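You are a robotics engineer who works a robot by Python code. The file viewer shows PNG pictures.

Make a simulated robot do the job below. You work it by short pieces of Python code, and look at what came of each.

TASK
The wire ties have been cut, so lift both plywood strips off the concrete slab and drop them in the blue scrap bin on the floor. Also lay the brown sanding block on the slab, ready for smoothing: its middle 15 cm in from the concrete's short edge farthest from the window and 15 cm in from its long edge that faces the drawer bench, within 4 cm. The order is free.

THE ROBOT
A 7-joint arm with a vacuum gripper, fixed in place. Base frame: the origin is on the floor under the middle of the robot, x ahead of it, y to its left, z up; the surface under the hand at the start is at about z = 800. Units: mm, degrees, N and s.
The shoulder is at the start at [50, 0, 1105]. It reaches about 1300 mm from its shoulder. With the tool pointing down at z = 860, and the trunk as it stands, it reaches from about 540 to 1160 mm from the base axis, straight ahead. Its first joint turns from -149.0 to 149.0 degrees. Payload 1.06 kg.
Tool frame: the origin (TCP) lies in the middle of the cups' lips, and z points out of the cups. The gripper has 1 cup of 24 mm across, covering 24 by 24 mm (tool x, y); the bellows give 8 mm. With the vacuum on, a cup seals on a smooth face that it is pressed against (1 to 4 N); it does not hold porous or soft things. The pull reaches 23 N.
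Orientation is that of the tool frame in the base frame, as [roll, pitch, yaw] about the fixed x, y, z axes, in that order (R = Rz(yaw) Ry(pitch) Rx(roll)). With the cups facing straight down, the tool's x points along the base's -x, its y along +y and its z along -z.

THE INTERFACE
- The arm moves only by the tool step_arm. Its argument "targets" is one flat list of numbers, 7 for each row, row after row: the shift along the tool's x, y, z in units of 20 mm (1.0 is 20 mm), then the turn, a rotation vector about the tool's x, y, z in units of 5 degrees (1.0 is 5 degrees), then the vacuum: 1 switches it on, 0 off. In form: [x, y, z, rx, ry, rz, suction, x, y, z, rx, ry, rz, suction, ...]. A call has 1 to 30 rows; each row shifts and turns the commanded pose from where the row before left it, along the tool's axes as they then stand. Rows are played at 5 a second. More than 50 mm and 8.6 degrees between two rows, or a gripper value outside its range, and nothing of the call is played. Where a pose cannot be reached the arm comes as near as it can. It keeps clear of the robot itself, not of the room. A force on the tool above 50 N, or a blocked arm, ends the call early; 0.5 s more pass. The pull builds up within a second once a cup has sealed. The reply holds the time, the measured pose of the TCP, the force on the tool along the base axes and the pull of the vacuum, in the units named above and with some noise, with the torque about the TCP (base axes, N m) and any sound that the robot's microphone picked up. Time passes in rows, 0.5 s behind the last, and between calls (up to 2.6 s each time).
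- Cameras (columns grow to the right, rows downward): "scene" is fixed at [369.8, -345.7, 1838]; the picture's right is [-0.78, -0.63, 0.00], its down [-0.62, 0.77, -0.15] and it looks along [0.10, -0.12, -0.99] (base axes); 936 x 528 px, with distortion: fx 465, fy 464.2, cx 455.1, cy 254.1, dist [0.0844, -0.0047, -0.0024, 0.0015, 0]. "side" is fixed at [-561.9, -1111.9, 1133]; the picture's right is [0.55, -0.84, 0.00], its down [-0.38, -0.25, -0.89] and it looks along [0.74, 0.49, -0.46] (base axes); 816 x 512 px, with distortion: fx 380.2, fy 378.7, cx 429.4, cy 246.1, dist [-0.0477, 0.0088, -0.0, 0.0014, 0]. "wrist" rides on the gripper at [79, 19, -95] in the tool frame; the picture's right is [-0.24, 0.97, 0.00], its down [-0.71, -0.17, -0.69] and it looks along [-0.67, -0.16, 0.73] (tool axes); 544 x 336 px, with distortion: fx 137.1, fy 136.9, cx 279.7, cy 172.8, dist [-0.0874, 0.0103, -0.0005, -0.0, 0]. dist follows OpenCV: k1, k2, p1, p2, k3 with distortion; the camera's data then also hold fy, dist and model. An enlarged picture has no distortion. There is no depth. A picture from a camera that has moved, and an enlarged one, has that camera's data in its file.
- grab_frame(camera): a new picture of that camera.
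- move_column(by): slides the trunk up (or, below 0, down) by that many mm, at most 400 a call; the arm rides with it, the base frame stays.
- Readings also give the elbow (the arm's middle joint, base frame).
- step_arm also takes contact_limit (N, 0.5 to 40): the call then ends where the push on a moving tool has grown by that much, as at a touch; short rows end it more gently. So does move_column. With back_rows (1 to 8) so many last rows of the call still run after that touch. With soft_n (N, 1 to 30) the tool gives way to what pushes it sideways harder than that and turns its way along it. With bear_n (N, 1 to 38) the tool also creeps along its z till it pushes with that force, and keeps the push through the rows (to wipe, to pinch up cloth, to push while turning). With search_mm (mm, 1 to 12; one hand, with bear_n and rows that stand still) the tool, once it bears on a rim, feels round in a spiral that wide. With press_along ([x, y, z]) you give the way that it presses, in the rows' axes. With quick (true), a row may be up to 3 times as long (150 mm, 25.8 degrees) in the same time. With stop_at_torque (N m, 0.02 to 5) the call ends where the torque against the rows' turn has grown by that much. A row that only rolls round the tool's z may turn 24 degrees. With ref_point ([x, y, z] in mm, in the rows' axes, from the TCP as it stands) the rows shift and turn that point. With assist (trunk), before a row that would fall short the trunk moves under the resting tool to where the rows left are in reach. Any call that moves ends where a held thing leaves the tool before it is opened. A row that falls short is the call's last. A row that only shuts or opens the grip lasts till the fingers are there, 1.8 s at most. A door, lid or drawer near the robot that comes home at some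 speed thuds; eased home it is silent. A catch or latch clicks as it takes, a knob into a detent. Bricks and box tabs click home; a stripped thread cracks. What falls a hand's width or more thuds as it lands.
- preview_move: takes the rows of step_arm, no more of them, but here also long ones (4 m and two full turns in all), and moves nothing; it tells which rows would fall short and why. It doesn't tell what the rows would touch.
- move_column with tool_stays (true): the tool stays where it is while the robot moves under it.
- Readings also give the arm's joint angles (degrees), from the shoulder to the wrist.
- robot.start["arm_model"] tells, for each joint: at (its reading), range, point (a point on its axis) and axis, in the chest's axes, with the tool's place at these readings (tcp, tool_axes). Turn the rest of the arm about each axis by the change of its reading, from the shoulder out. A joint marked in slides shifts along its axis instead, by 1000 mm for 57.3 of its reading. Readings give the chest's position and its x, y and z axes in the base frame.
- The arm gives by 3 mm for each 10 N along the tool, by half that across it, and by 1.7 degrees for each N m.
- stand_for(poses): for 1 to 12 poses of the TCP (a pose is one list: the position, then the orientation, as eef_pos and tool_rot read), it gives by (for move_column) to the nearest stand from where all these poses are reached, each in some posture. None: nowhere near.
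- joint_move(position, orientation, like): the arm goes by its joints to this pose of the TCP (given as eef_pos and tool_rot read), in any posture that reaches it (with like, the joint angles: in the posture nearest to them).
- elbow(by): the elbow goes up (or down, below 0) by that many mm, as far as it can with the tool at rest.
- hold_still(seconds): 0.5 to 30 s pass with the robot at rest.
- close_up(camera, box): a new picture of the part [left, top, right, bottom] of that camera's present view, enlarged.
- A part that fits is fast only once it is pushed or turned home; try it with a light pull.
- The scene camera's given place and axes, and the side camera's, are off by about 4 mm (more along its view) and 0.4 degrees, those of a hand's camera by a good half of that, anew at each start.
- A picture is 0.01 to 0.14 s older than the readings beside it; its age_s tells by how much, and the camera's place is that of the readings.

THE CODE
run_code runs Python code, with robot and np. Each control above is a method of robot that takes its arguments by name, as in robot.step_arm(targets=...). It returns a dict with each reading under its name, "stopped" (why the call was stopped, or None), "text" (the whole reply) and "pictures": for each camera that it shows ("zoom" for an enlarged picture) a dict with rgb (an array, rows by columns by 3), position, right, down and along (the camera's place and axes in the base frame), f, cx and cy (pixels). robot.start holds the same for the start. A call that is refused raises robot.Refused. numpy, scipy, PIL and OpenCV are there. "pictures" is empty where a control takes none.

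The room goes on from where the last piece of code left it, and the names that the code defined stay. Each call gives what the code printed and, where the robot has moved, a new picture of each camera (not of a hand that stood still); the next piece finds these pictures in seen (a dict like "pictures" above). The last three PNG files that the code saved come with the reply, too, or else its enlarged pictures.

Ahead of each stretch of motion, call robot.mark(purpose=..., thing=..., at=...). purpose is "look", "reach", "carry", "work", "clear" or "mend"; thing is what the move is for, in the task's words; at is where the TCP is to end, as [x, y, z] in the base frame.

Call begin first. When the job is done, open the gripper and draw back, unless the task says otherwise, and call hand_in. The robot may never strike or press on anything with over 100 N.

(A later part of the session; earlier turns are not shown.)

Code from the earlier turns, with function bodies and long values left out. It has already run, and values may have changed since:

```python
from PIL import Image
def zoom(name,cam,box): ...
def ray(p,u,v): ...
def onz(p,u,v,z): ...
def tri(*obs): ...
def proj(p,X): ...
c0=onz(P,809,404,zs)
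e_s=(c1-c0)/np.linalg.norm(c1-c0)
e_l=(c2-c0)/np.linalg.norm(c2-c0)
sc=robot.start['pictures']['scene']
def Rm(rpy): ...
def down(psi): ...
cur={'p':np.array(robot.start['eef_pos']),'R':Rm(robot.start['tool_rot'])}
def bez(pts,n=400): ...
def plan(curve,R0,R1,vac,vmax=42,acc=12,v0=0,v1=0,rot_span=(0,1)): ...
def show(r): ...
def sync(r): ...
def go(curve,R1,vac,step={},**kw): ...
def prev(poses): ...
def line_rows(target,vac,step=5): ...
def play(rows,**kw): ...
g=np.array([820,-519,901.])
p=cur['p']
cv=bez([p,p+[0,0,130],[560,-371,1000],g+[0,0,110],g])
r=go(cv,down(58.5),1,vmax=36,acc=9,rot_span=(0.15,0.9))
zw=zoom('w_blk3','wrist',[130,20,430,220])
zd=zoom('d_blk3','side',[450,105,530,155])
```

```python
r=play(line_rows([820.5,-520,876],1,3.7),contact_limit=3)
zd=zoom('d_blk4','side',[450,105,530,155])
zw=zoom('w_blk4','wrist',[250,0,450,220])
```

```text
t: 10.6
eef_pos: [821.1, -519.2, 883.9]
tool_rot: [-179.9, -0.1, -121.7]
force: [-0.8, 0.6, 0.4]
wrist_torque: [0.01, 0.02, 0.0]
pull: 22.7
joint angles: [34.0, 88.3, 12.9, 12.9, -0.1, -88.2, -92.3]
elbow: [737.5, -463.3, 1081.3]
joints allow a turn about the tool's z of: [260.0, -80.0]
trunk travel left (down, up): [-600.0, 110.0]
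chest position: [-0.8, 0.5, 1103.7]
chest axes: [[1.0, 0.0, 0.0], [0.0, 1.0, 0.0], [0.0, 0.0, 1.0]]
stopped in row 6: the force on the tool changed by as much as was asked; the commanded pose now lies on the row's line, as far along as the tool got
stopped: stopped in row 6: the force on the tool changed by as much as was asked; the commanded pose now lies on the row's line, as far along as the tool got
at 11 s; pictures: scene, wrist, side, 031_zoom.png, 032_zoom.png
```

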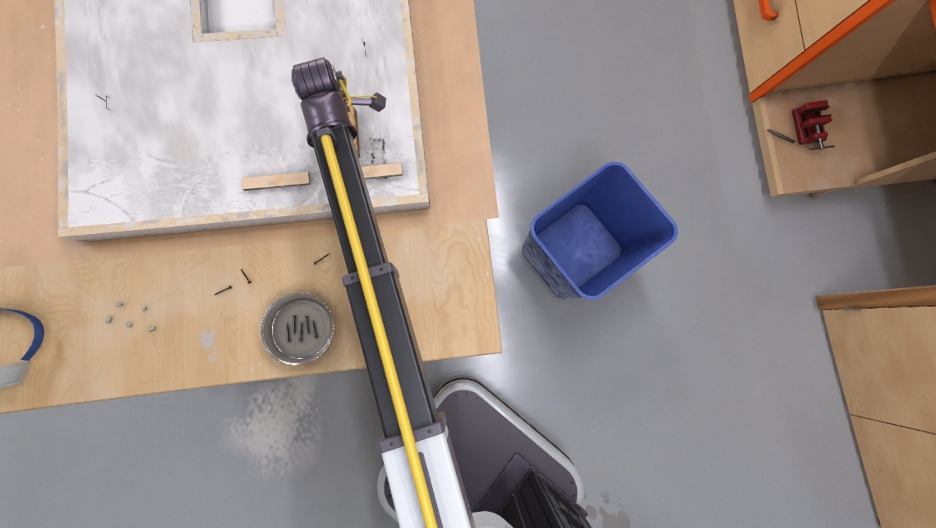

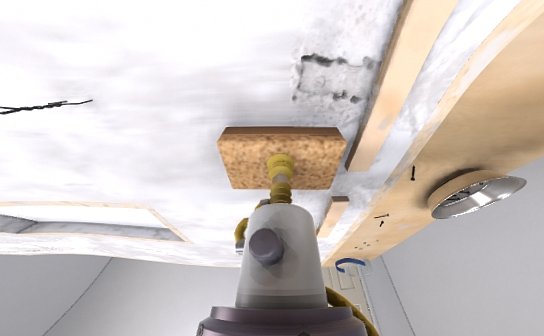

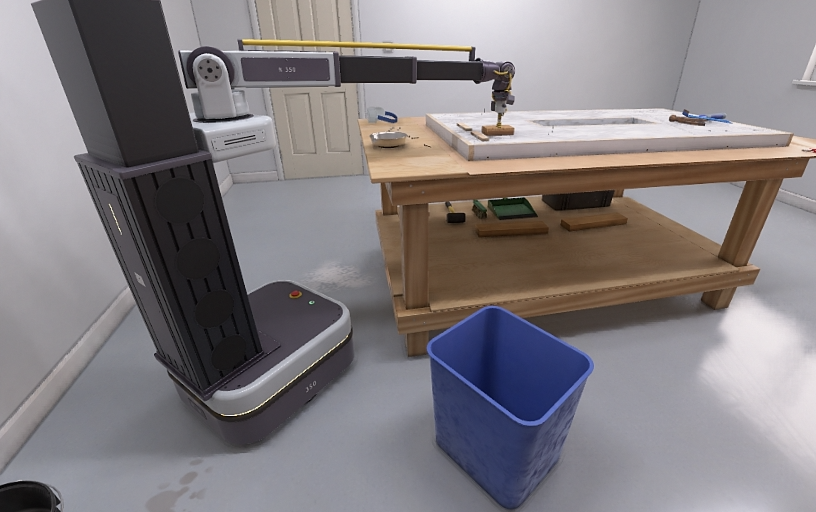

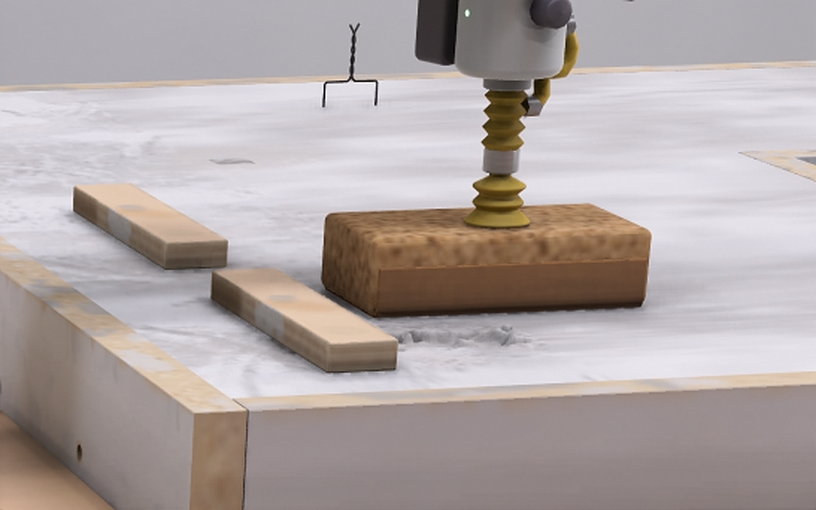

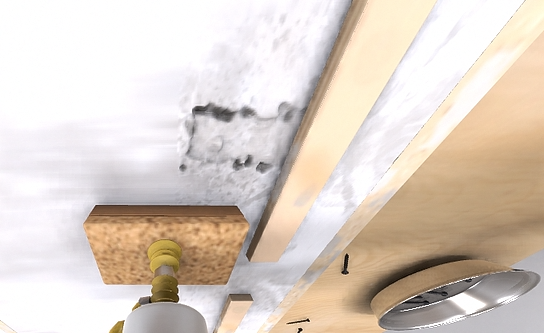

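```python
robot.mark(purpose='clear',thing='brown sanding block',at=[821,-519,884])
r=play([[0,0,0,0,0,0,0]]*2)
assert r['pull']<3
g=np.array([722.5,-487.2,885.])
p=cur['p']
robot.mark(purpose='reach',thing='first plywood strip',at=[722.5,-487.2,864])
r=go(bez([p,p+[0,0,60],g+[0,0,60],g]),down(58.5),0,vmax=30,acc=9)
zw=zoom('w_A','wrist',[190,70,370,200]); 
zd=zoom('d_A','side',[440,110,520,160])
print(zw['position'],proj(zw,cur['p']),proj(zd,cur['p']))
```

```text
t: 11.4
eef_pos: [821.1, -519.3, 883.8]
tool_rot: [-179.9, -0.1, -121.7]
force: [0.2, 0.3, 0.2]
mean force: [-0.04, -0.03, 0.16]
wrist_torque: [-0.02, 0.01, 0.04]
pull: 0.1
joint angles: [34.0, 88.3, 12.9, 12.9, -0.1, -88.2, -92.3]
elbow: [737.5, -463.3, 1081.3]
joints allow a turn about the tool's z of: [260.0, -80.0]
trunk travel left (down, up): [-600.0, 110.0]
chest position: [-0.8, 0.5, 1103.7]
chest axes: [[1.0, 0.0, 0.0], [0.0, 1.0, 0.0], [0.0, 0.0, 1.0]]
stopped: None
rows 9 max step 27.729441289242413 0.0
t: 13.7
eef_pos: [723.1, -488.3, 883.8]
tool_rot: [-179.9, -0.1, -121.7]
force: [0.9, 0.8, 0.0]
wrist_torque: [0.0, 0.04, -0.06]
pull: 0.0
joint angles: [36.0, 88.1, 10.1, 10.1, -0.1, -88.0, -94.3]
elbow: [640.0, -430.5, 1078.9]
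joints allow a turn about the tool's z of: [260.0, -70.0]
trunk travel left (down, up): [-600.0, 110.0]
chest position: [-0.7, 0.4, 1103.7]
chest axes: [[1.0, 0.0, 0.0], [0.0, 1.0, 0.0001], [0.0, -0.0001, 1.0]]
[ 662.8 -544.4  979.9] [265.4 251.4] [403.5 193.7]
at 14 s; pictures: scene, wrist, side, 036_zoom.png, 037_zoom.png
```

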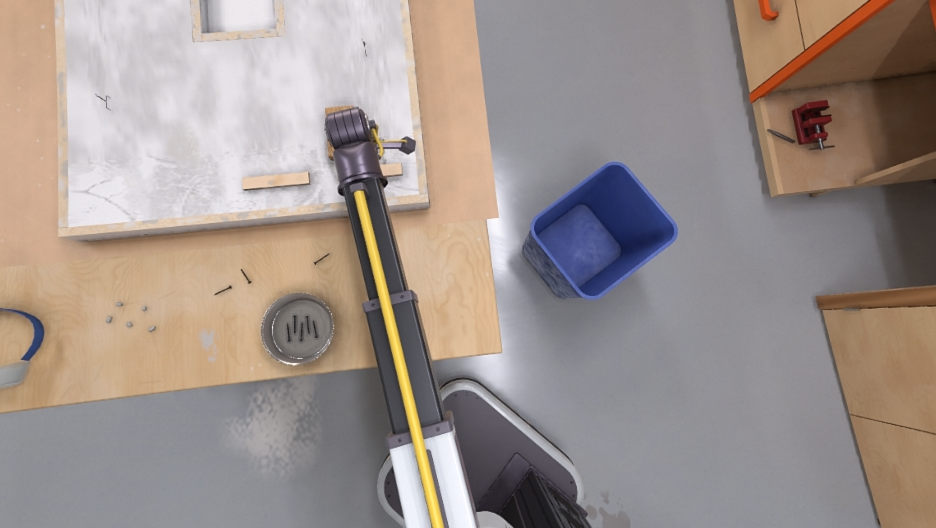

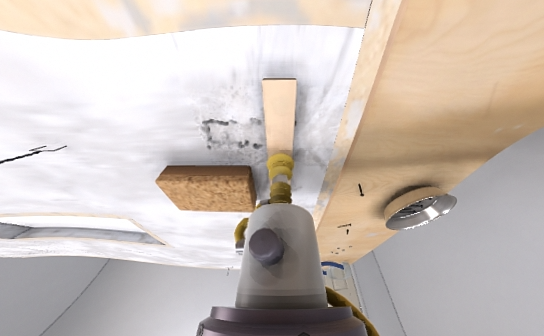

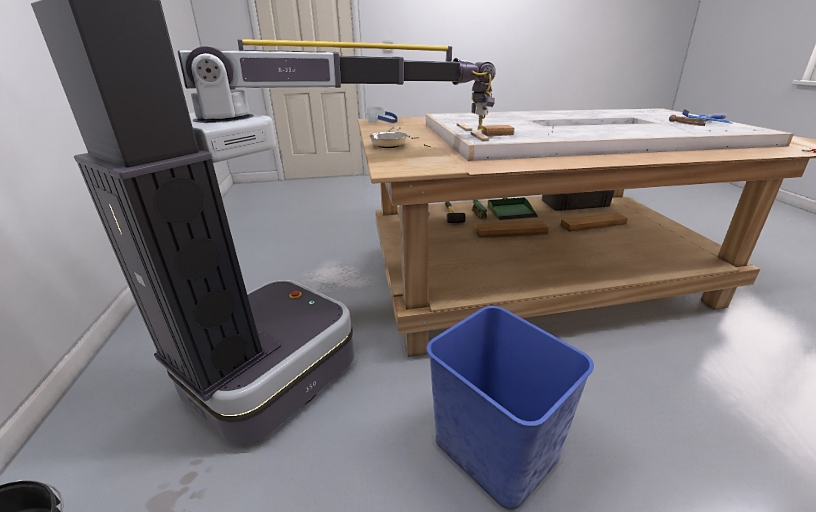

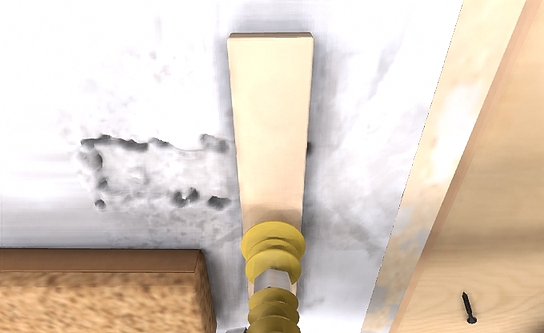

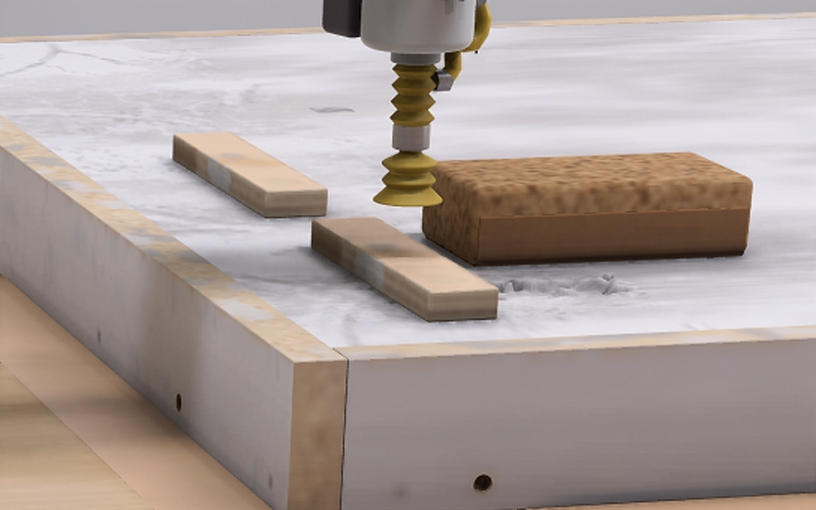

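```python
r=play(line_rows(np.r_[cur['p'][:2],856]+0.4*e_l,1,4.2),contact_limit=3)
if r['pull']<15:
    r=robot.hold_still(seconds=0.6);show(r)
zw=zoom('w_A2','wrist',[190,70,370,200]); 
```

```text
t: 15.7
eef_pos: [720.8, -488.0, 866.0]
tool_rot: [-179.9, -0.1, -121.7]
force: [0.2, 0.5, 0.6]
wrist_torque: [0.02, -0.03, 0.0]
pull: 22.8
joint angles: [36.0, 86.8, 10.0, 10.1, -0.1, -86.7, -94.2]
elbow: [642.5, -425.9, 1064.5]
joints allow a turn about the tool's z of: [260.0, -70.0]
trunk travel left (down, up): [-600.0, 110.0]
chest position: [-0.8, 0.5, 1103.7]
chest axes: [[1.0, 0.0, 0.0], [0.0, 1.0, 0.0], [0.0, 0.0, 1.0]]
stopped in row 7: the force on the tool changed by as much as was asked; the commanded pose now lies on the row's line, as far along as the tool got
stopped: stopped in row 7: the force on the tool changed by as much as was asked; the commanded pose now lies on the row's line, as far along as the tool got
at 16 s; pictures: scene, wrist, side, 040_zoom.png
```

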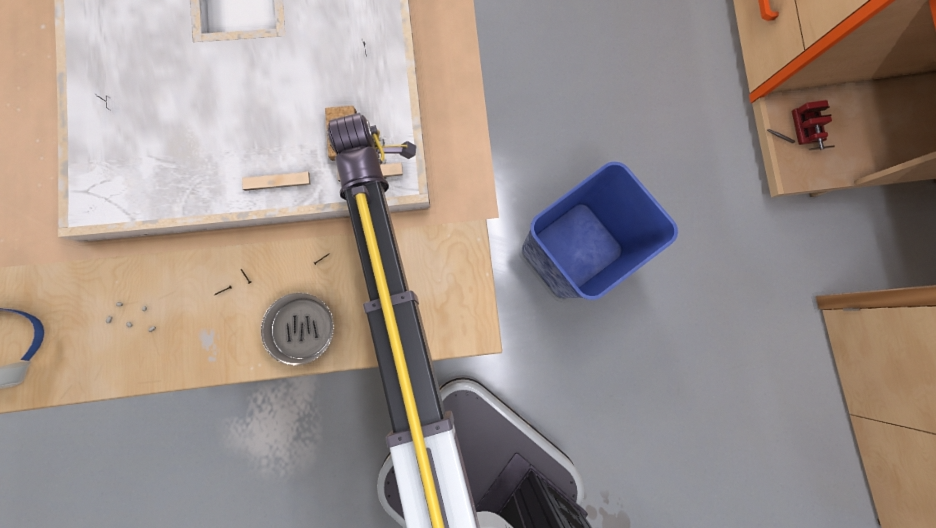

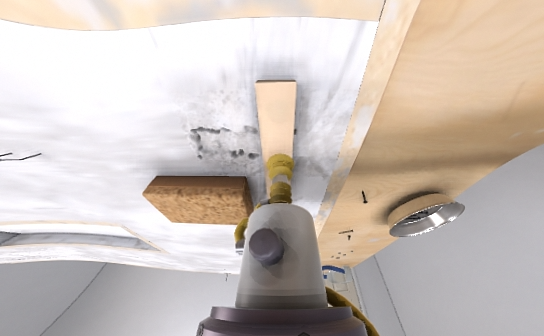

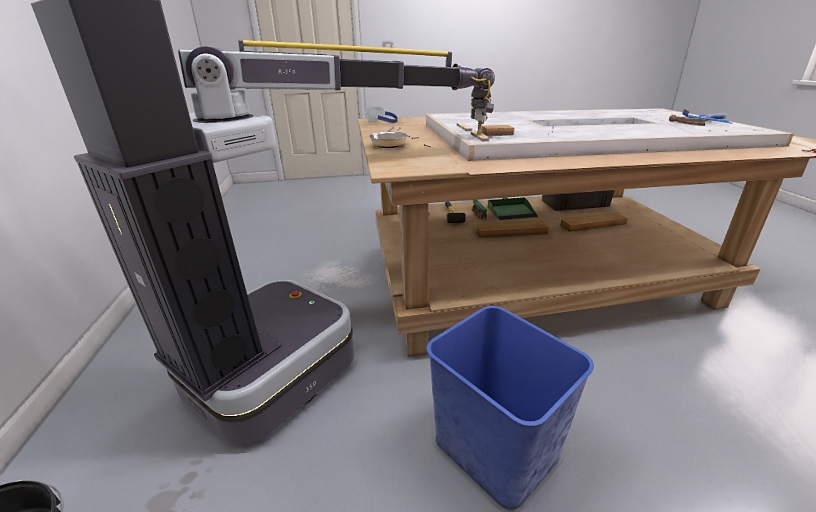

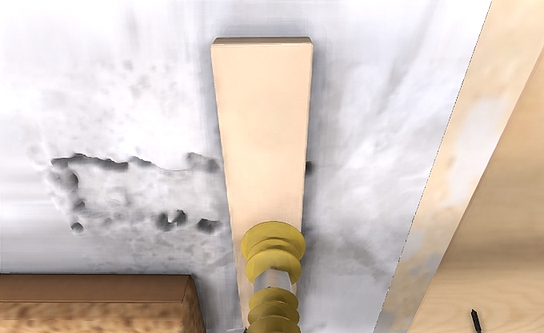

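```python
BIN=np.array([198,-868,395.])
def clearance(cv):
    # table top as a box in slab axes: e_s>-172, e_l>-360, z 700..802 ; slab e_s>-20,e_l>-20,z<856
    def dist(X,lo_s,lo_l,zlo,zhi):
        s=(X-c0)@e_s;l=(X-c0)@e_l
        return np.sqrt(np.maximum(lo_s-s,0)**2+np.maximum(lo_l-l,0)**2+np.maximum(np.maximum(X[...,2]-zhi,zlo-X[...,2]),0)**2)
    sh=np.array([50,0,1105.]);t=np.linspace(0,1,60)[:,None];out=[]
    for q in cv[::20]:
        arm=sh+(q+[0,0,193]-sh)*t
        st=q+[0,0,-12]+(t*2-1)*70*e_s
        out.append([*q,(q-c0)@e_s,dist(arm,-172,-360,0,802).min(),dist(st,-172,-360,0,802).min(),dist(st,-20,-20,0,856).min()])
    print(np.array(out))
print((onz(sc,501,352,800)-c0)@e_s,(onz(sc,501,352,800)-c0)@e_l,(onz(sc,498,217,803)-c0)@e_s)
p=cur['p']
cvA=bez([p,p+[0,0,150],[600,-590,1010],[260,-850,1010],BIN+[0,0,450],BIN])
clearance(cvA)
rows,ps=plan(cvA,cur['R'],cur['R'],1,vmax=45,acc=11);print(len(rows));print(ps[:6])
print(robot.preview_move(targets=[float(x) for x in rows.ravel()])['text'])
```

```text
-140.88326017072785 -356.88906467206704 -170.53875213829434
[[ 720.8 -488.   866.    99.9  257.    52.     0. ]
 [ 717.7 -490.6  899.9   95.8  290.9   85.9   31.9]
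 [ 708.  -498.6  927.    83.3  310.4  113.    59. ]
 [ 691.6 -511.9  948.2   62.3  320.5  134.2   80.2]
 [ 668.7 -530.2  964.2   33.2  328.1  150.2   96.2]
 [ 639.9 -553.   975.3   -3.3  333.4  161.3  107.3]
 [ 605.9 -579.5  981.9  -46.1  336.6  167.9  113.9]
 [ 567.7 -609.   983.9  -93.9  337.8  169.9  115.9]
 [ 526.5 -640.4  981.3 -145.2  336.9  167.3  126. ]
 [ 483.5 -672.7  973.8 -198.5  333.6  159.8  151.6]
 [ 439.9 -705.   961.1 -252.2  327.7  147.4  187. ]
 [ 397.1 -736.3  942.5 -304.5  318.7  142.9  227.1]
 [ 356.4 -765.5  917.5 -354.   307.   152.5  268.6]
 [ 318.8 -791.9  885.5 -399.2  293.6  172.7  309.7]
 [ 285.3 -814.7  845.5 -439.   277.8  199.5  349. ]
 [ 256.9 -833.5  796.7 -472.4  259.   230.4  382.5]
 [ 234.  -848.   738.4 -498.9  236.4  256.9  409. ]
 [ 216.9 -858.2  669.4 -518.2  210.2  276.2  428.4]
 [ 205.6 -864.5  588.8 -530.6  180.9  288.6  440.9]
 [ 199.6 -867.4  495.8 -536.9  151.   294.9  447.3]]
29
[[ 720.8 -488.   866. ]
 [ 720.7 -488.1  872.5]
 [ 719.4 -489.2  889.6]
 [ 712.9 -494.6  916.2]
 [ 693.9 -510.   945.9]
 [ 663.3 -534.5  966.8]]
every row is in reach
at 16 s; pictures: scene, wrist, side
```

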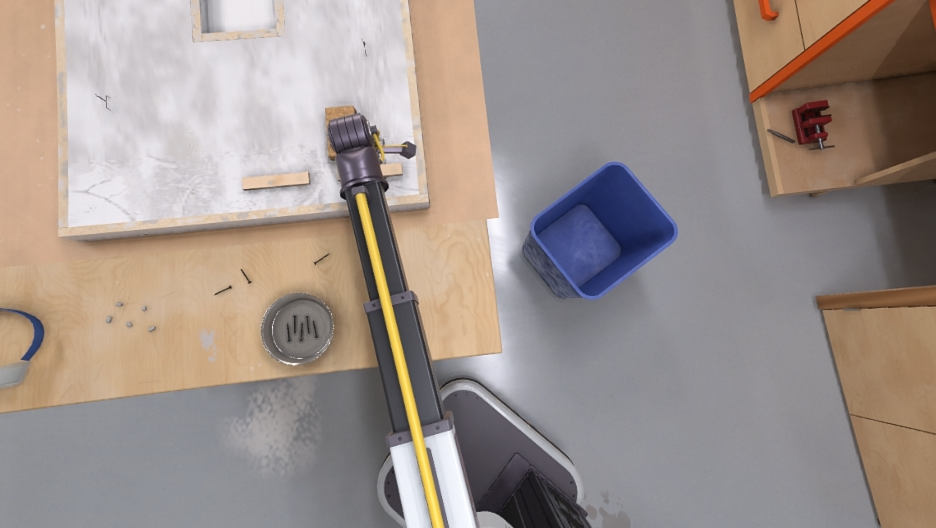

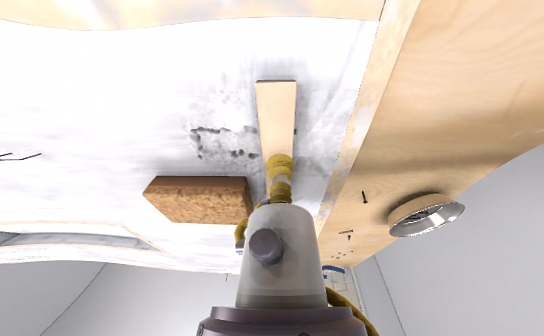

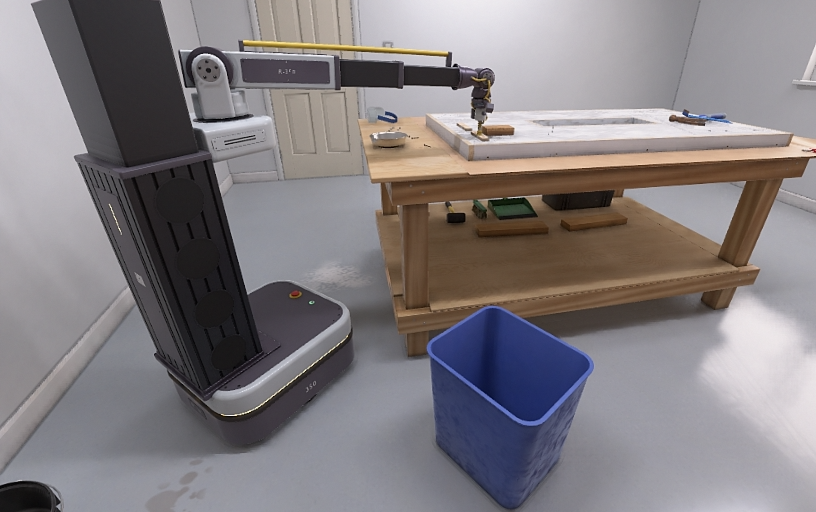

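```python
robot.mark(purpose='carry',thing='first plywood strip',at=BIN.tolist())
r=go(cvA,down(58.5),1,vmax=45,acc=11)
```

```text
rows 29 max step 44.562716017381845 0.0
t: 21.9
eef_pos: [198.6, -866.8, 393.1]
tool_rot: [-179.9, -0.1, -121.7]
force: [-0.3, 0.5, 0.0]
wrist_torque: [0.01, 0.01, -0.02]
pull: 22.6
joint angles: [80.3, 59.4, 15.5, 15.5, 0.1, -59.2, -138.6]
elbow: [183.9, -780.4, 636.5]
joints allow a turn about the tool's z of: [310.0, -30.0]
trunk travel left (down, up): [-600.0, 110.0]
chest position: [-0.8, 0.5, 1103.7]
chest axes: [[1.0, 0.0, 0.0], [0.0, 1.0, 0.0], [0.0, 0.0, 1.0]]
at 22 s; pictures: scene, wrist, side
```

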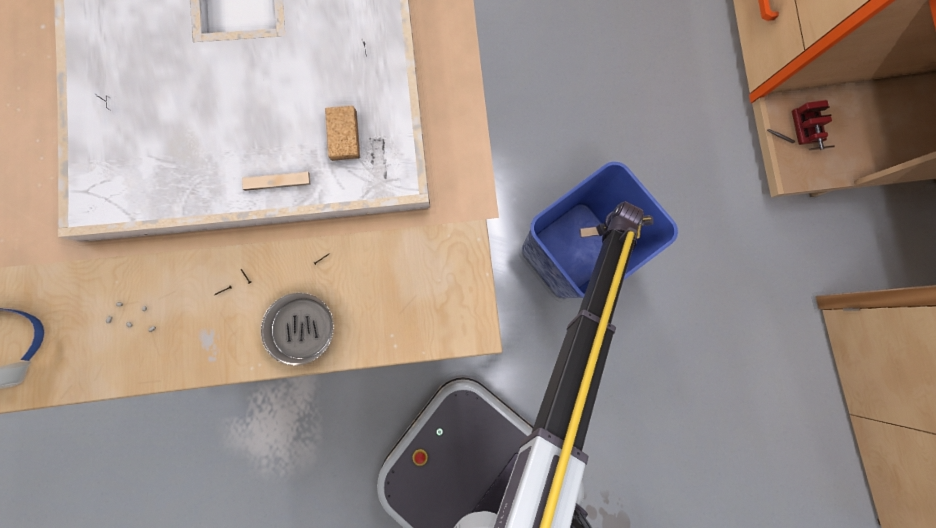

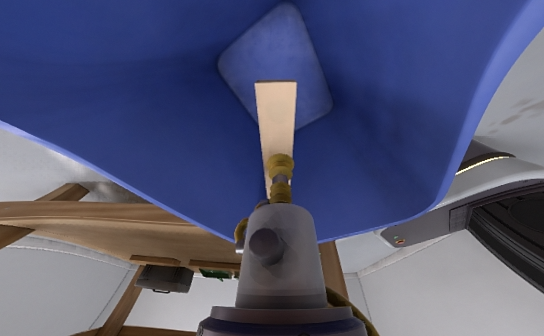

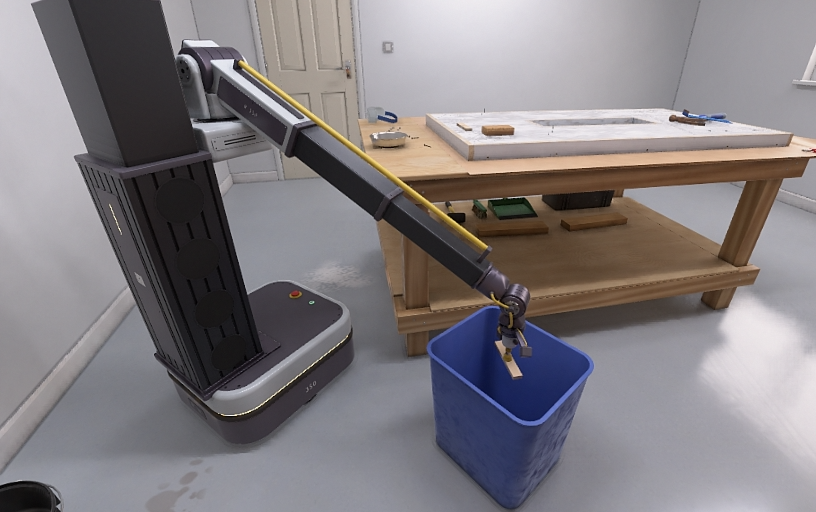

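```python
robot.mark(purpose='clear',thing='first plywood strip',at=BIN.tolist())
r=play([[0,0,0,0,0,0,0]]*2)
assert r['pull']<3
Image.fromarray(robot.grab_frame(camera='wrist')['pictures']['wrist']['rgb']).save('drop1.png')
g=np.array([865.8,-346.7,885.]);p=cur['p']
cvB=bez([p,p+[0,0,420],[260,-850,1010],[660,-545,1010],g+[0,0,130],g])
clearance(cvB)
rows,ps=plan(cvB,cur['R'],down(58.5),0,vmax=48,acc=13);print(len(rows))
print(ps[-10:])
if len(rows)<=30:
    robot.mark(purpose='reach',thing='second plywood strip',at=[865.8,-346.7,866])
    r=go(cvB,down(58.5),0,vmax=48,acc=13)
    zw=zoom('w_B','wrist',[190,70,370,200]); Image.fromarray(zw['rgb']).save('wB.png')
    Image.fromarray(zoom('s_bin2','scene',[510,150,700,310])['rgb']).save('bin.png')
```

```text
t: 23.0
eef_pos: [198.8, -866.9, 393.1]
tool_rot: [-179.9, -0.1, -121.7]
force: [-0.8, -0.3, -0.2]
mean force: [0.13, -0.03, -0.27]
wrist_torque: [-0.01, -0.01, -0.06]
pull: 0.0
joint angles: [80.3, 59.4, 15.5, 15.5, 0.0, -59.2, -138.6]
elbow: [183.9, -780.4, 636.5]
joints allow a turn about the tool's z of: [310.0, -30.0]
trunk travel left (down, up): [-600.0, 110.0]
chest position: [-0.8, 0.4, 1103.7]
chest axes: [[1.0, 0.0, 0.0], [0.0, 1.0, 0.0001], [0.0, -0.0001, 1.0]]
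heard: thud
stopped: None
[[ 198.8 -866.9  393.1 -537.1  126.1  295.1  447.6]
 [ 200.7 -866.2  492.8 -535.3  149.5  293.3  445.7]
 [ 207.4 -862.8  581.6 -528.2  177.2  286.2  438.5]
 [ 220.1 -855.5  659.7 -514.   204.7  272.   424.2]
 [ 239.7 -843.3  727.8 -491.5  229.8  249.5  401.6]
 [ 266.3 -825.8  786.4 -460.3  251.6  218.3  370.3]
 [ 299.8 -802.7  835.9 -420.3  270.5  179.7  330.3]
 [ 339.7 -774.3  877.2 -372.   287.2  144.5  282.1]
 [ 385.2 -740.9  910.7 -316.2  302.4  121.9  230.2]
 [ 435.2 -703.3  937.2 -254.3  315.9  123.8  178.3]
 [ 488.5 -662.4  957.3 -187.7  325.7  143.3  132.4]
 [ 543.5 -619.3  971.5 -118.3  332.3  157.5  107.3]
 [ 598.7 -575.1  980.3  -48.1  336.3  166.3  112.3]
 [ 652.5 -531.3  984.3   21.   337.8  170.3  116.3]
 [ 703.3 -489.1  983.6   86.7  337.2  169.6  115.6]
 [ 749.5 -450.   978.6  147.1  334.7  164.6  110.6]
 [ 789.6 -415.3  969.2  200.   330.3  155.2  101.2]
 [ 822.3 -386.4  955.3  243.5  323.8  141.3   87.3]
 [ 846.5 -364.7  936.8  276.   315.   122.8   68.8]
 [ 861.2 -351.1  913.   295.9  303.5   99.    45. ]]
31
[[ 644.2 -538.1  984. ]
 [ 680.1 -508.5  984.5]
 [ 715.8 -478.6  982.7]
 [ 751.1 -448.6  978.3]
 [ 785.8 -418.6  970.3]
 [ 819.3 -389.1  957. ]
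 [ 847.4 -363.8  935.8]
 [ 861.8 -350.5  911.2]
 [ 865.5 -347.   892.4]
 [ 865.8 -346.7  885. ]]
at 23 s; pictures: scene, wrist, side, drop1.png
```

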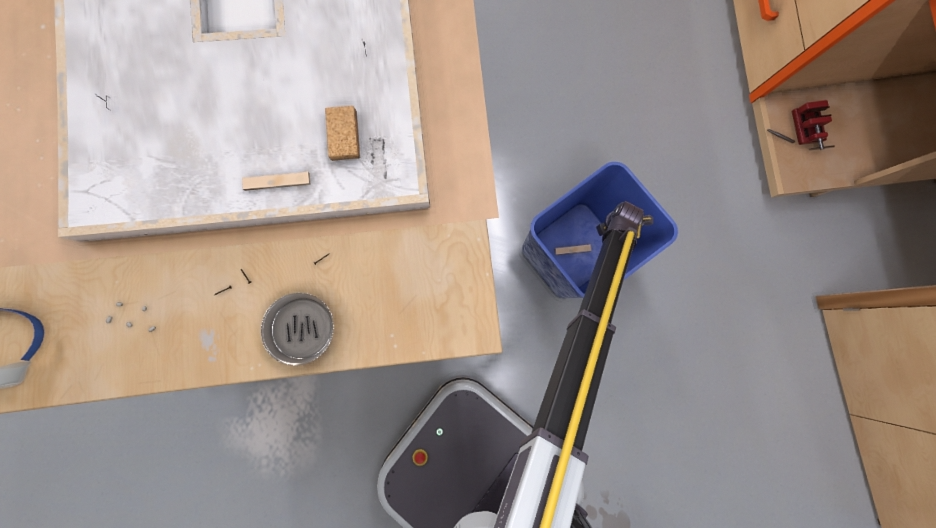

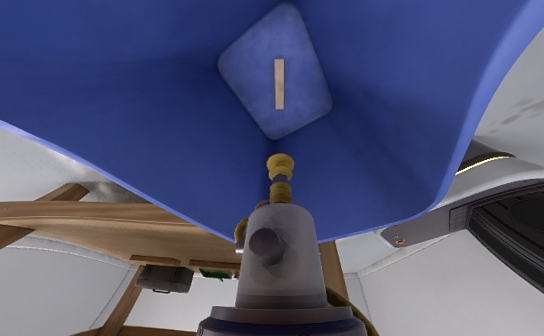

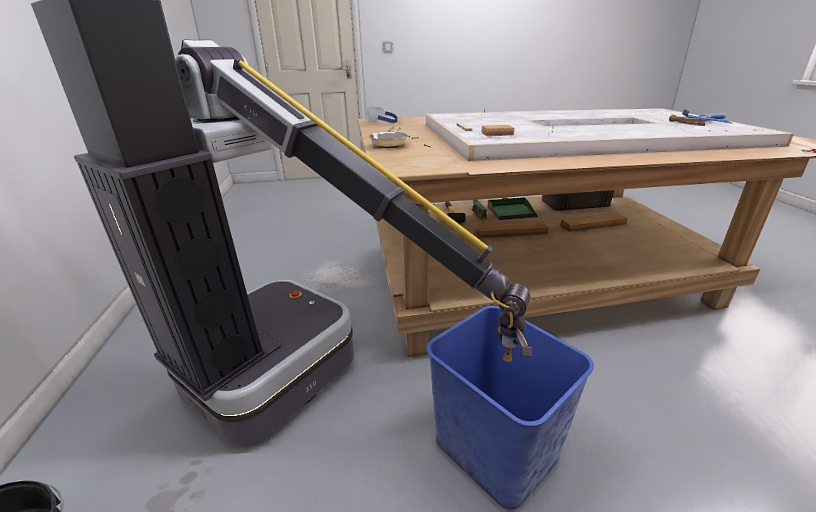

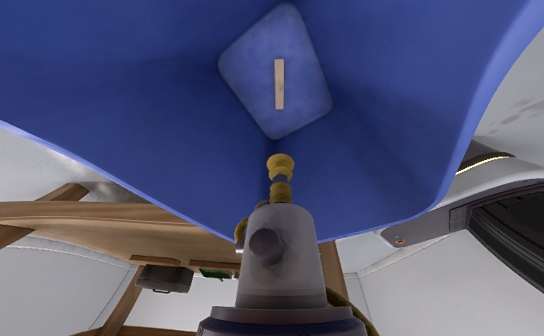

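```python
cvB=bez([p,p+[0,0,380],[290,-810,1000],[660,-545,990],g+[0,0,120],g])
clearance(cvB)
rows,ps=plan(cvB,cur['R'],down(58.5),0,vmax=48.5,acc=13);print(len(rows))
if len(rows)<=30:
    robot.mark(purpose='reach',thing='second plywood strip',at=[865.8,-346.7,866])
    r=go(cvB,down(58.5),0,vmax=48.5,acc=13)
    zw=zoom('w_B','wrist',[190,70,370,200])
    zoom('s_blk','scene',[290,80,450,230])
```

```text
[[ 198.8 -866.9  393.1 -537.1  126.1  295.1  447.6]
 [ 201.3 -865.3  484.4 -534.2  146.5  292.2  444.7]
 [ 209.5 -859.9  567.5 -524.5  170.6  282.5  434.9]
 [ 224.3 -849.9  642.2 -507.1  195.1  265.1  417.4]
 [ 245.8 -835.1  708.3 -481.4  218.1  239.4  391.5]
 [ 274.2 -815.2  766.  -447.2  239.   205.2  357.3]
 [ 309.1 -790.3  815.5 -405.   258.   163.   315. ]
 [ 349.8 -760.8  857.2 -355.3  275.1  121.3  265.3]
 [ 395.6 -727.1  891.5 -299.1  291.3   96.3  210.4]
 [ 445.3 -689.9  919.  -237.6  306.7  105.   156.2]
 [ 497.8 -650.   940.1 -172.3  317.3  126.1  109.4]
 [ 551.7 -608.3  955.4 -104.8  324.7  141.4   88.7]
 [ 605.6 -566.   965.5  -36.7  329.3  151.5   97.5]
 [ 657.9 -524.1  970.7   29.9  331.5  156.7  102.7]
 [ 707.2 -483.9  971.4   93.2  331.7  157.4  103.4]
 [ 752.1 -446.5  967.9  151.3  329.9  153.9   99.9]
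 [ 791.1 -413.3  960.3  202.4  326.2  146.3   92.3]
 [ 823.  -385.5  948.4  244.6  320.5  134.4   80.4]
 [ 846.7 -364.4  932.1  276.3  312.7  118.1   64.1]
 [ 861.2 -351.1  910.7  296.   301.7   96.7   42.7]]
30
rows 30 max step 47.10086465032112 0.0
t: 29.5
eef_pos: [866.7, -347.3, 887.9]
tool_rot: [-179.9, -0.1, -121.7]
force: [0.4, -0.1, 0.7]
wrist_torque: [0.0, 0.02, 0.0]
pull: 0.1
joint angles: [23.0, 88.5, 11.7, 11.7, -0.1, -88.3, -81.3]
elbow: [775.9, -309.4, 1083.6]
joints allow a turn about the tool's z of: [250.0, -90.0]
trunk travel left (down, up): [-600.0, 110.0]
chest position: [-0.7, 0.5, 1103.7]
chest axes: [[1.0, 0.0, -0.0001], [0.0, 1.0, 0.0], [0.0001, 0.0, 1.0]]
at 29 s; pictures: scene, wrist, side, 050_zoom.png, 051_zoom.png
```

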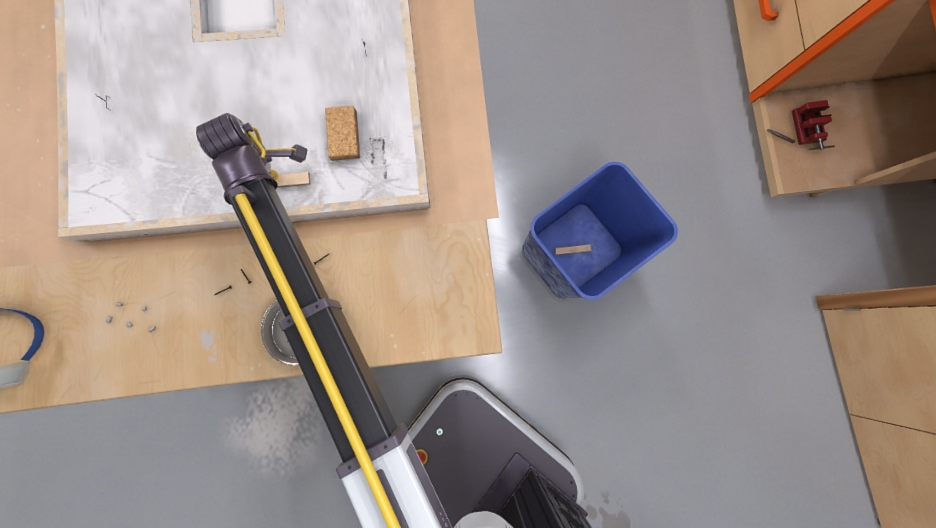

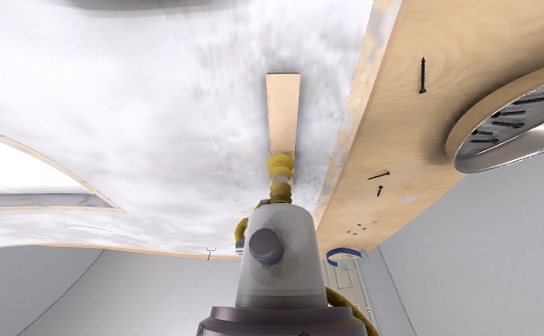

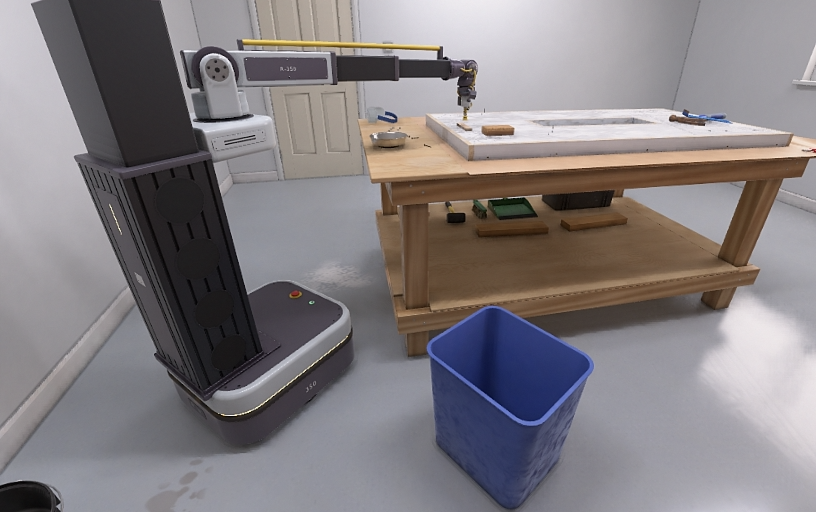

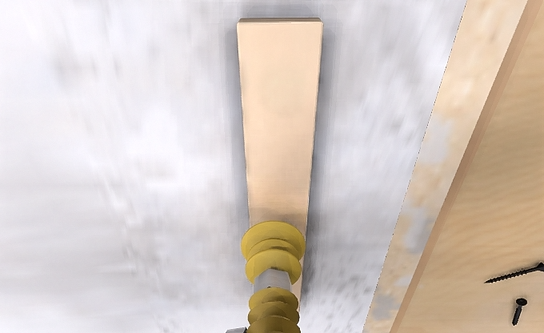

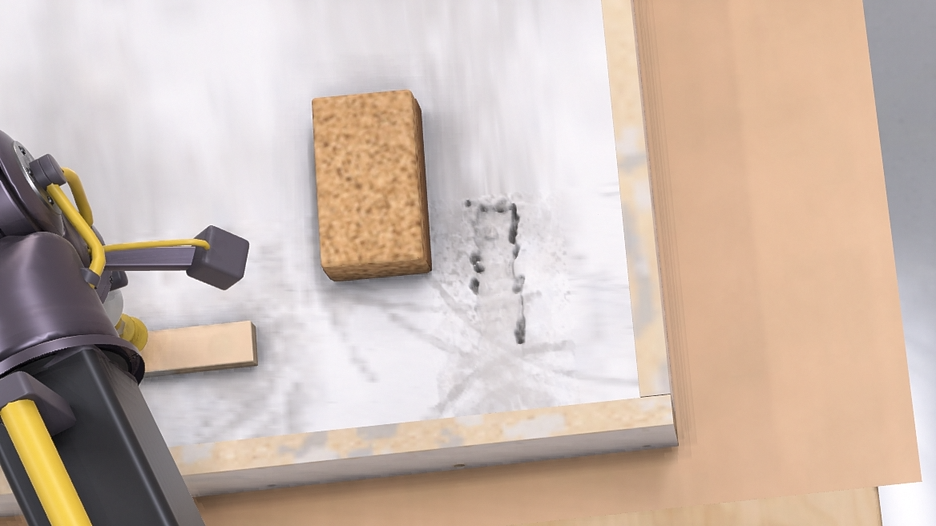

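```python
r=play(line_rows(np.r_[cur['p'][:2],858]-1.0*e_l-2*e_s,1,4.4),contact_limit=3)
if r['pull']<15:
    r=robot.hold_still(seconds=0.6);show(r)
zw=zoom('w_B2','wrist',[190,70,370,200])
```

```text
t: 31.4
eef_pos: [863.3, -347.8, 864.3]
tool_rot: [-179.9, -0.1, -121.7]
force: [0.6, 0.6, 0.5]
wrist_torque: [-0.01, 0.03, 0.03]
pull: 22.8
joint angles: [23.1, 87.0, 11.6, 11.6, -0.1, -86.9, -81.4]
elbow: [771.4, -306.7, 1063.8]
joints allow a turn about the tool's z of: [250.0, -90.0]
trunk travel left (down, up): [-600.0, 110.0]
chest position: [-0.8, 0.5, 1103.7]
chest axes: [[1.0, 0.0, 0.0], [0.0, 1.0, 0.0], [0.0, 0.0, 1.0]]
stopped in row 7: the force on the tool changed by as much as was asked; the commanded pose now lies on the row's line, as far along as the tool got
stopped: stopped in row 7: the force on the tool changed by as much as was asked; the commanded pose now lies on the row's line, as far along as the tool got
at 31 s; pictures: scene, wrist, side, 054_zoom.png
```

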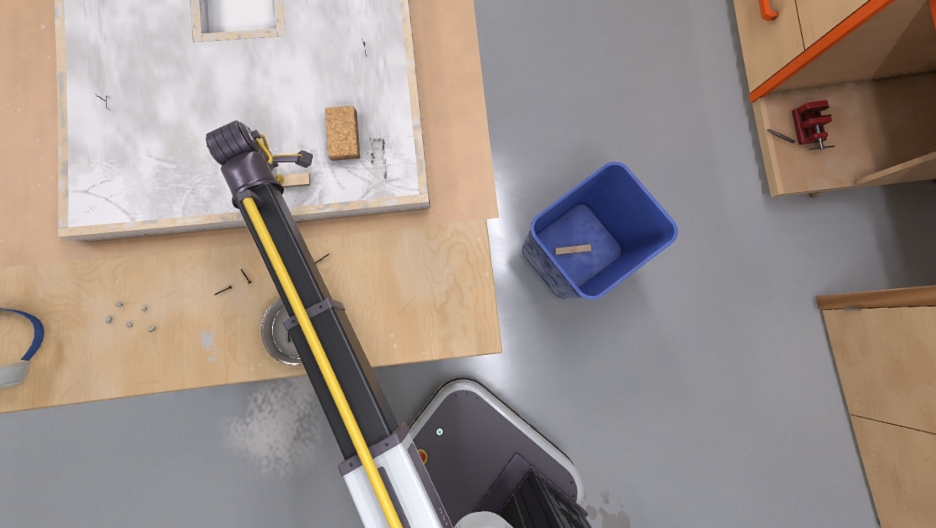

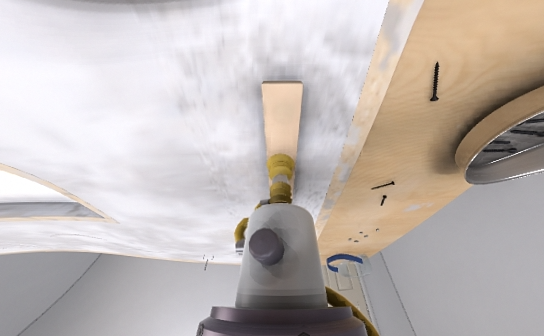

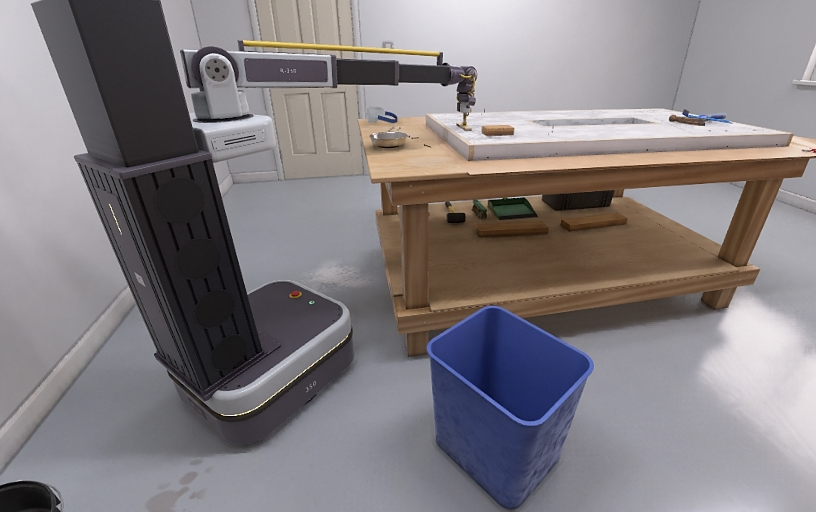

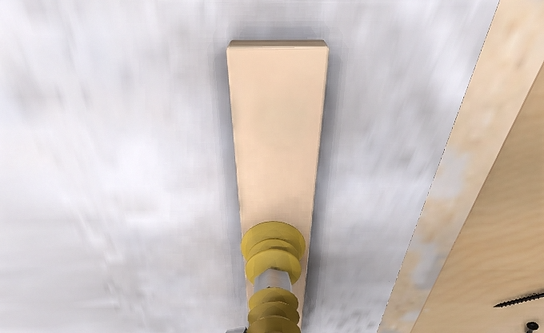

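```python
p=cur['p']
cvC=bez([p,p+[0,0,135],[660,-545,995],[290,-810,1000],BIN+[0,0,380],BIN])
clearance(cvC)
rows,ps=plan(cvC,cur['R'],down(58.5),1,vmax=49,acc=13.5);print(len(rows));print(ps[:6])
if len(rows)<=30:
    robot.mark(purpose='carry',thing='second plywood strip',at=BIN.tolist())
    r=go(cvC,down(58.5),1,vmax=49,acc=13.5)
```

```text
[[ 863.3 -347.8  864.3  299.8  255.3   50.3    0. ]
 [ 858.3 -352.6  894.8  292.8  285.8   80.8   26.8]
 [ 843.4 -366.2  919.3  272.7  306.6  105.3   51.3]
 [ 819.5 -387.7  938.4  240.6  315.8  124.4   70.4]
 [ 787.5 -415.7  952.7  198.2  322.6  138.7   84.7]
 [ 748.4 -449.   962.4  147.   327.3  148.4   94.4]
 [ 703.5 -486.4  967.6   88.8  329.9  153.6   99.6]
 [ 654.2 -526.7  968.2   25.4  330.4  154.2  100.2]
 [ 602.  -568.6  963.9  -41.1  328.6  149.9   95.9]
 [ 548.3 -610.9  954.5 -109.   324.3  140.5   88.6]
 [ 494.5 -652.4  939.6 -176.4  317.1  125.6  112.2]
 [ 442.2 -692.2  918.6 -241.5  306.5  104.6  159.7]
 [ 392.7 -729.3  891.1 -302.7  291.2   98.2  214. ]
 [ 347.2 -762.9  856.6 -358.7  275.1  124.2  268.7]
 [ 306.7 -792.3  814.7 -408.1  257.9  166.1  318.1]
 [ 272.1 -817.   764.8 -450.   239.   208.   360.1]
 [ 244.  -836.8  706.8 -483.9  218.   241.9  394. ]
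 [ 222.7 -851.5  640.3 -509.3  195.   267.3  419.6]
 [ 208.2 -861.3  565.3 -526.4  170.5  284.4  436.8]
 [ 200.3 -866.5  481.9 -535.8  146.4  293.8  446.3]]
29
[[ 863.3 -347.8  864.3]
 [ 863.  -348.1  872.3]
 [ 859.  -351.9  892.8]
 [ 843.1 -366.6  919.6]
 [ 812.7 -393.7  942.2]
 [ 777.3 -424.4  955.9]]
rows 29 max step 48.82677732099027 0.0
t: 37.5
eef_pos: [199.8, -867.5, 394.5]
tool_rot: [-179.9, -0.1, -121.7]
force: [-0.2, -0.3, -0.2]
wrist_torque: [0.01, 0.0, 0.01]
pull: 22.6
joint angles: [80.2, 59.6, 15.5, 15.5, 0.0, -59.4, -138.6]
elbow: [183.7, -781.9, 640.7]
joints allow a turn about the tool's z of: [310.0, -30.0]
trunk travel left (down, up): [-600.0, 110.0]
chest position: [-0.8, 0.5, 1103.7]
chest axes: [[1.0, 0.0, 0.0], [0.0, 1.0, 0.0001], [0.0, -0.0001, 1.0]]
at 37 s; pictures: scene, wrist, side
```

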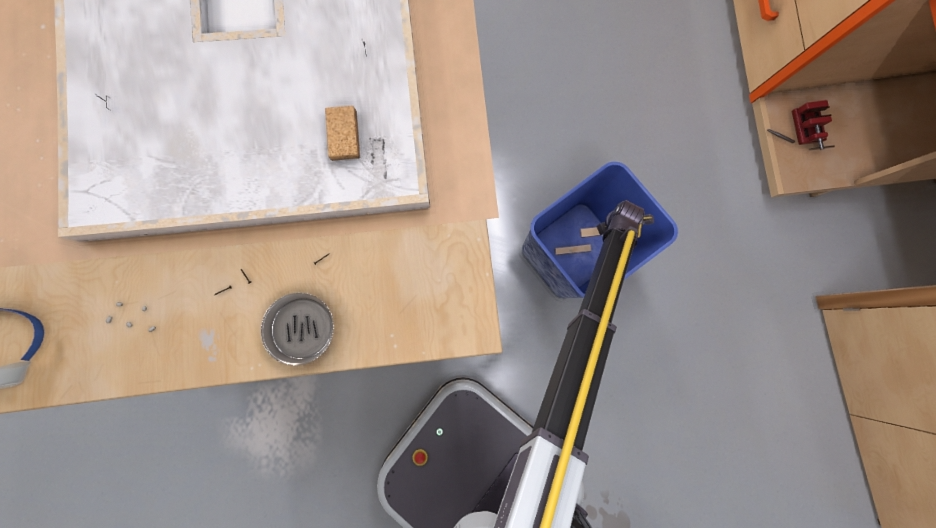

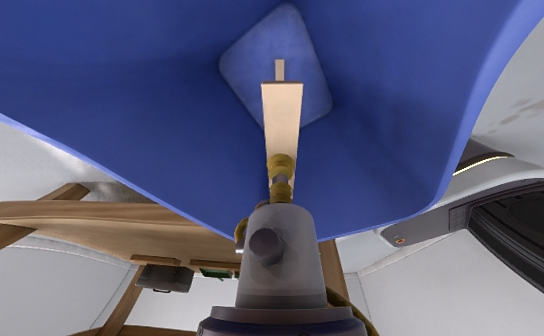

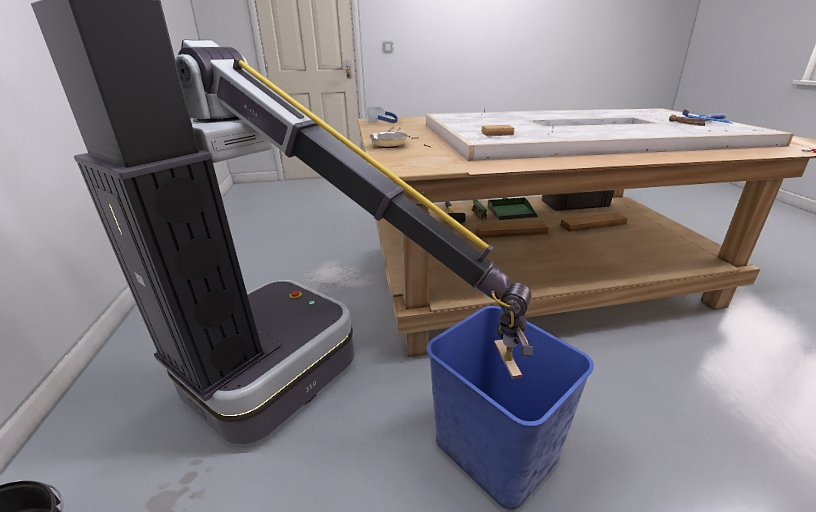

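```python
g=np.array([190,-820,700.])
robot.mark(purpose='clear',thing='second plywood strip',at=g.tolist())
r=play([[0,0,0,0,0,0,0]]*2)
assert r['pull']<3
p=cur['p']
r=go(bez([p,p+[0,0,150],g]),down(58.5),0,vmax=42,acc=12)
zb=zoom('s_blk2','scene',[290,80,450,230])
zoom('s_bin3','scene',[510,150,700,310])
zoom('w_bin','wrist',[200,20,360,130])
ctr=np.mean([onz(zb,*a,884) for a in [(312,98),(411,90),(422,259),(321,267)]],0)
corner=onz(zb,640,397,854)
print(ctr,corner,'from short edge',(ctr-corner)@e_l,'from long edge',(ctr-corner)@e_s)
```

```text
t: 38.2
eef_pos: [199.8, -867.4, 394.4]
tool_rot: [-179.9, -0.1, -121.7]
force: [0.1, 0.7, -0.9]
mean force: [0.07, -0.23, -0.11]
wrist_torque: [-0.03, 0.0, 0.0]
pull: 0.1
joint angles: [80.2, 59.6, 15.5, 15.5, 0.0, -59.4, -138.6]
elbow: [183.7, -781.9, 640.7]
joints allow a turn about the tool's z of: [310.0, -30.0]
trunk travel left (down, up): [-600.0, 110.0]
chest position: [-0.8, 0.4, 1103.7]
chest axes: [[1.0, 0.0, 0.0], [0.0, 1.0, 0.0001], [0.0, -0.0001, 1.0]]
heard: thud
stopped: None
rows 11 max step 41.22509524328627 0.0
t: 41.2
eef_pos: [188.5, -819.3, 701.6]
tool_rot: [-179.9, -0.1, -121.7]
force: [1.0, 0.4, 0.5]
wrist_torque: [0.02, 0.03, 0.01]
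pull: 0.0
joint angles: [80.4, 75.8, 10.8, 10.8, 0.0, -75.7, -138.7]
elbow: [169.9, -722.6, 920.4]
joints allow a turn about the tool's z of: [310.0, -30.0]
trunk travel left (down, up): [-600.0, 110.0]
chest position: [-0.8, 0.4, 1103.7]
chest axes: [[1.0, 0.0, 0.0], [0.0, 1.0, 0.0001], [0.0, -0.0001, 1.0]]
[ 819.4 -513.6  884. ] [ 609.  -517.4  854. ] from short edge 145.65283601896547 from long edge 151.39059212761893
at 41 s; pictures: scene, wrist, side, 060_zoom.png, 061_zoom.png, 062_zoom.png
```

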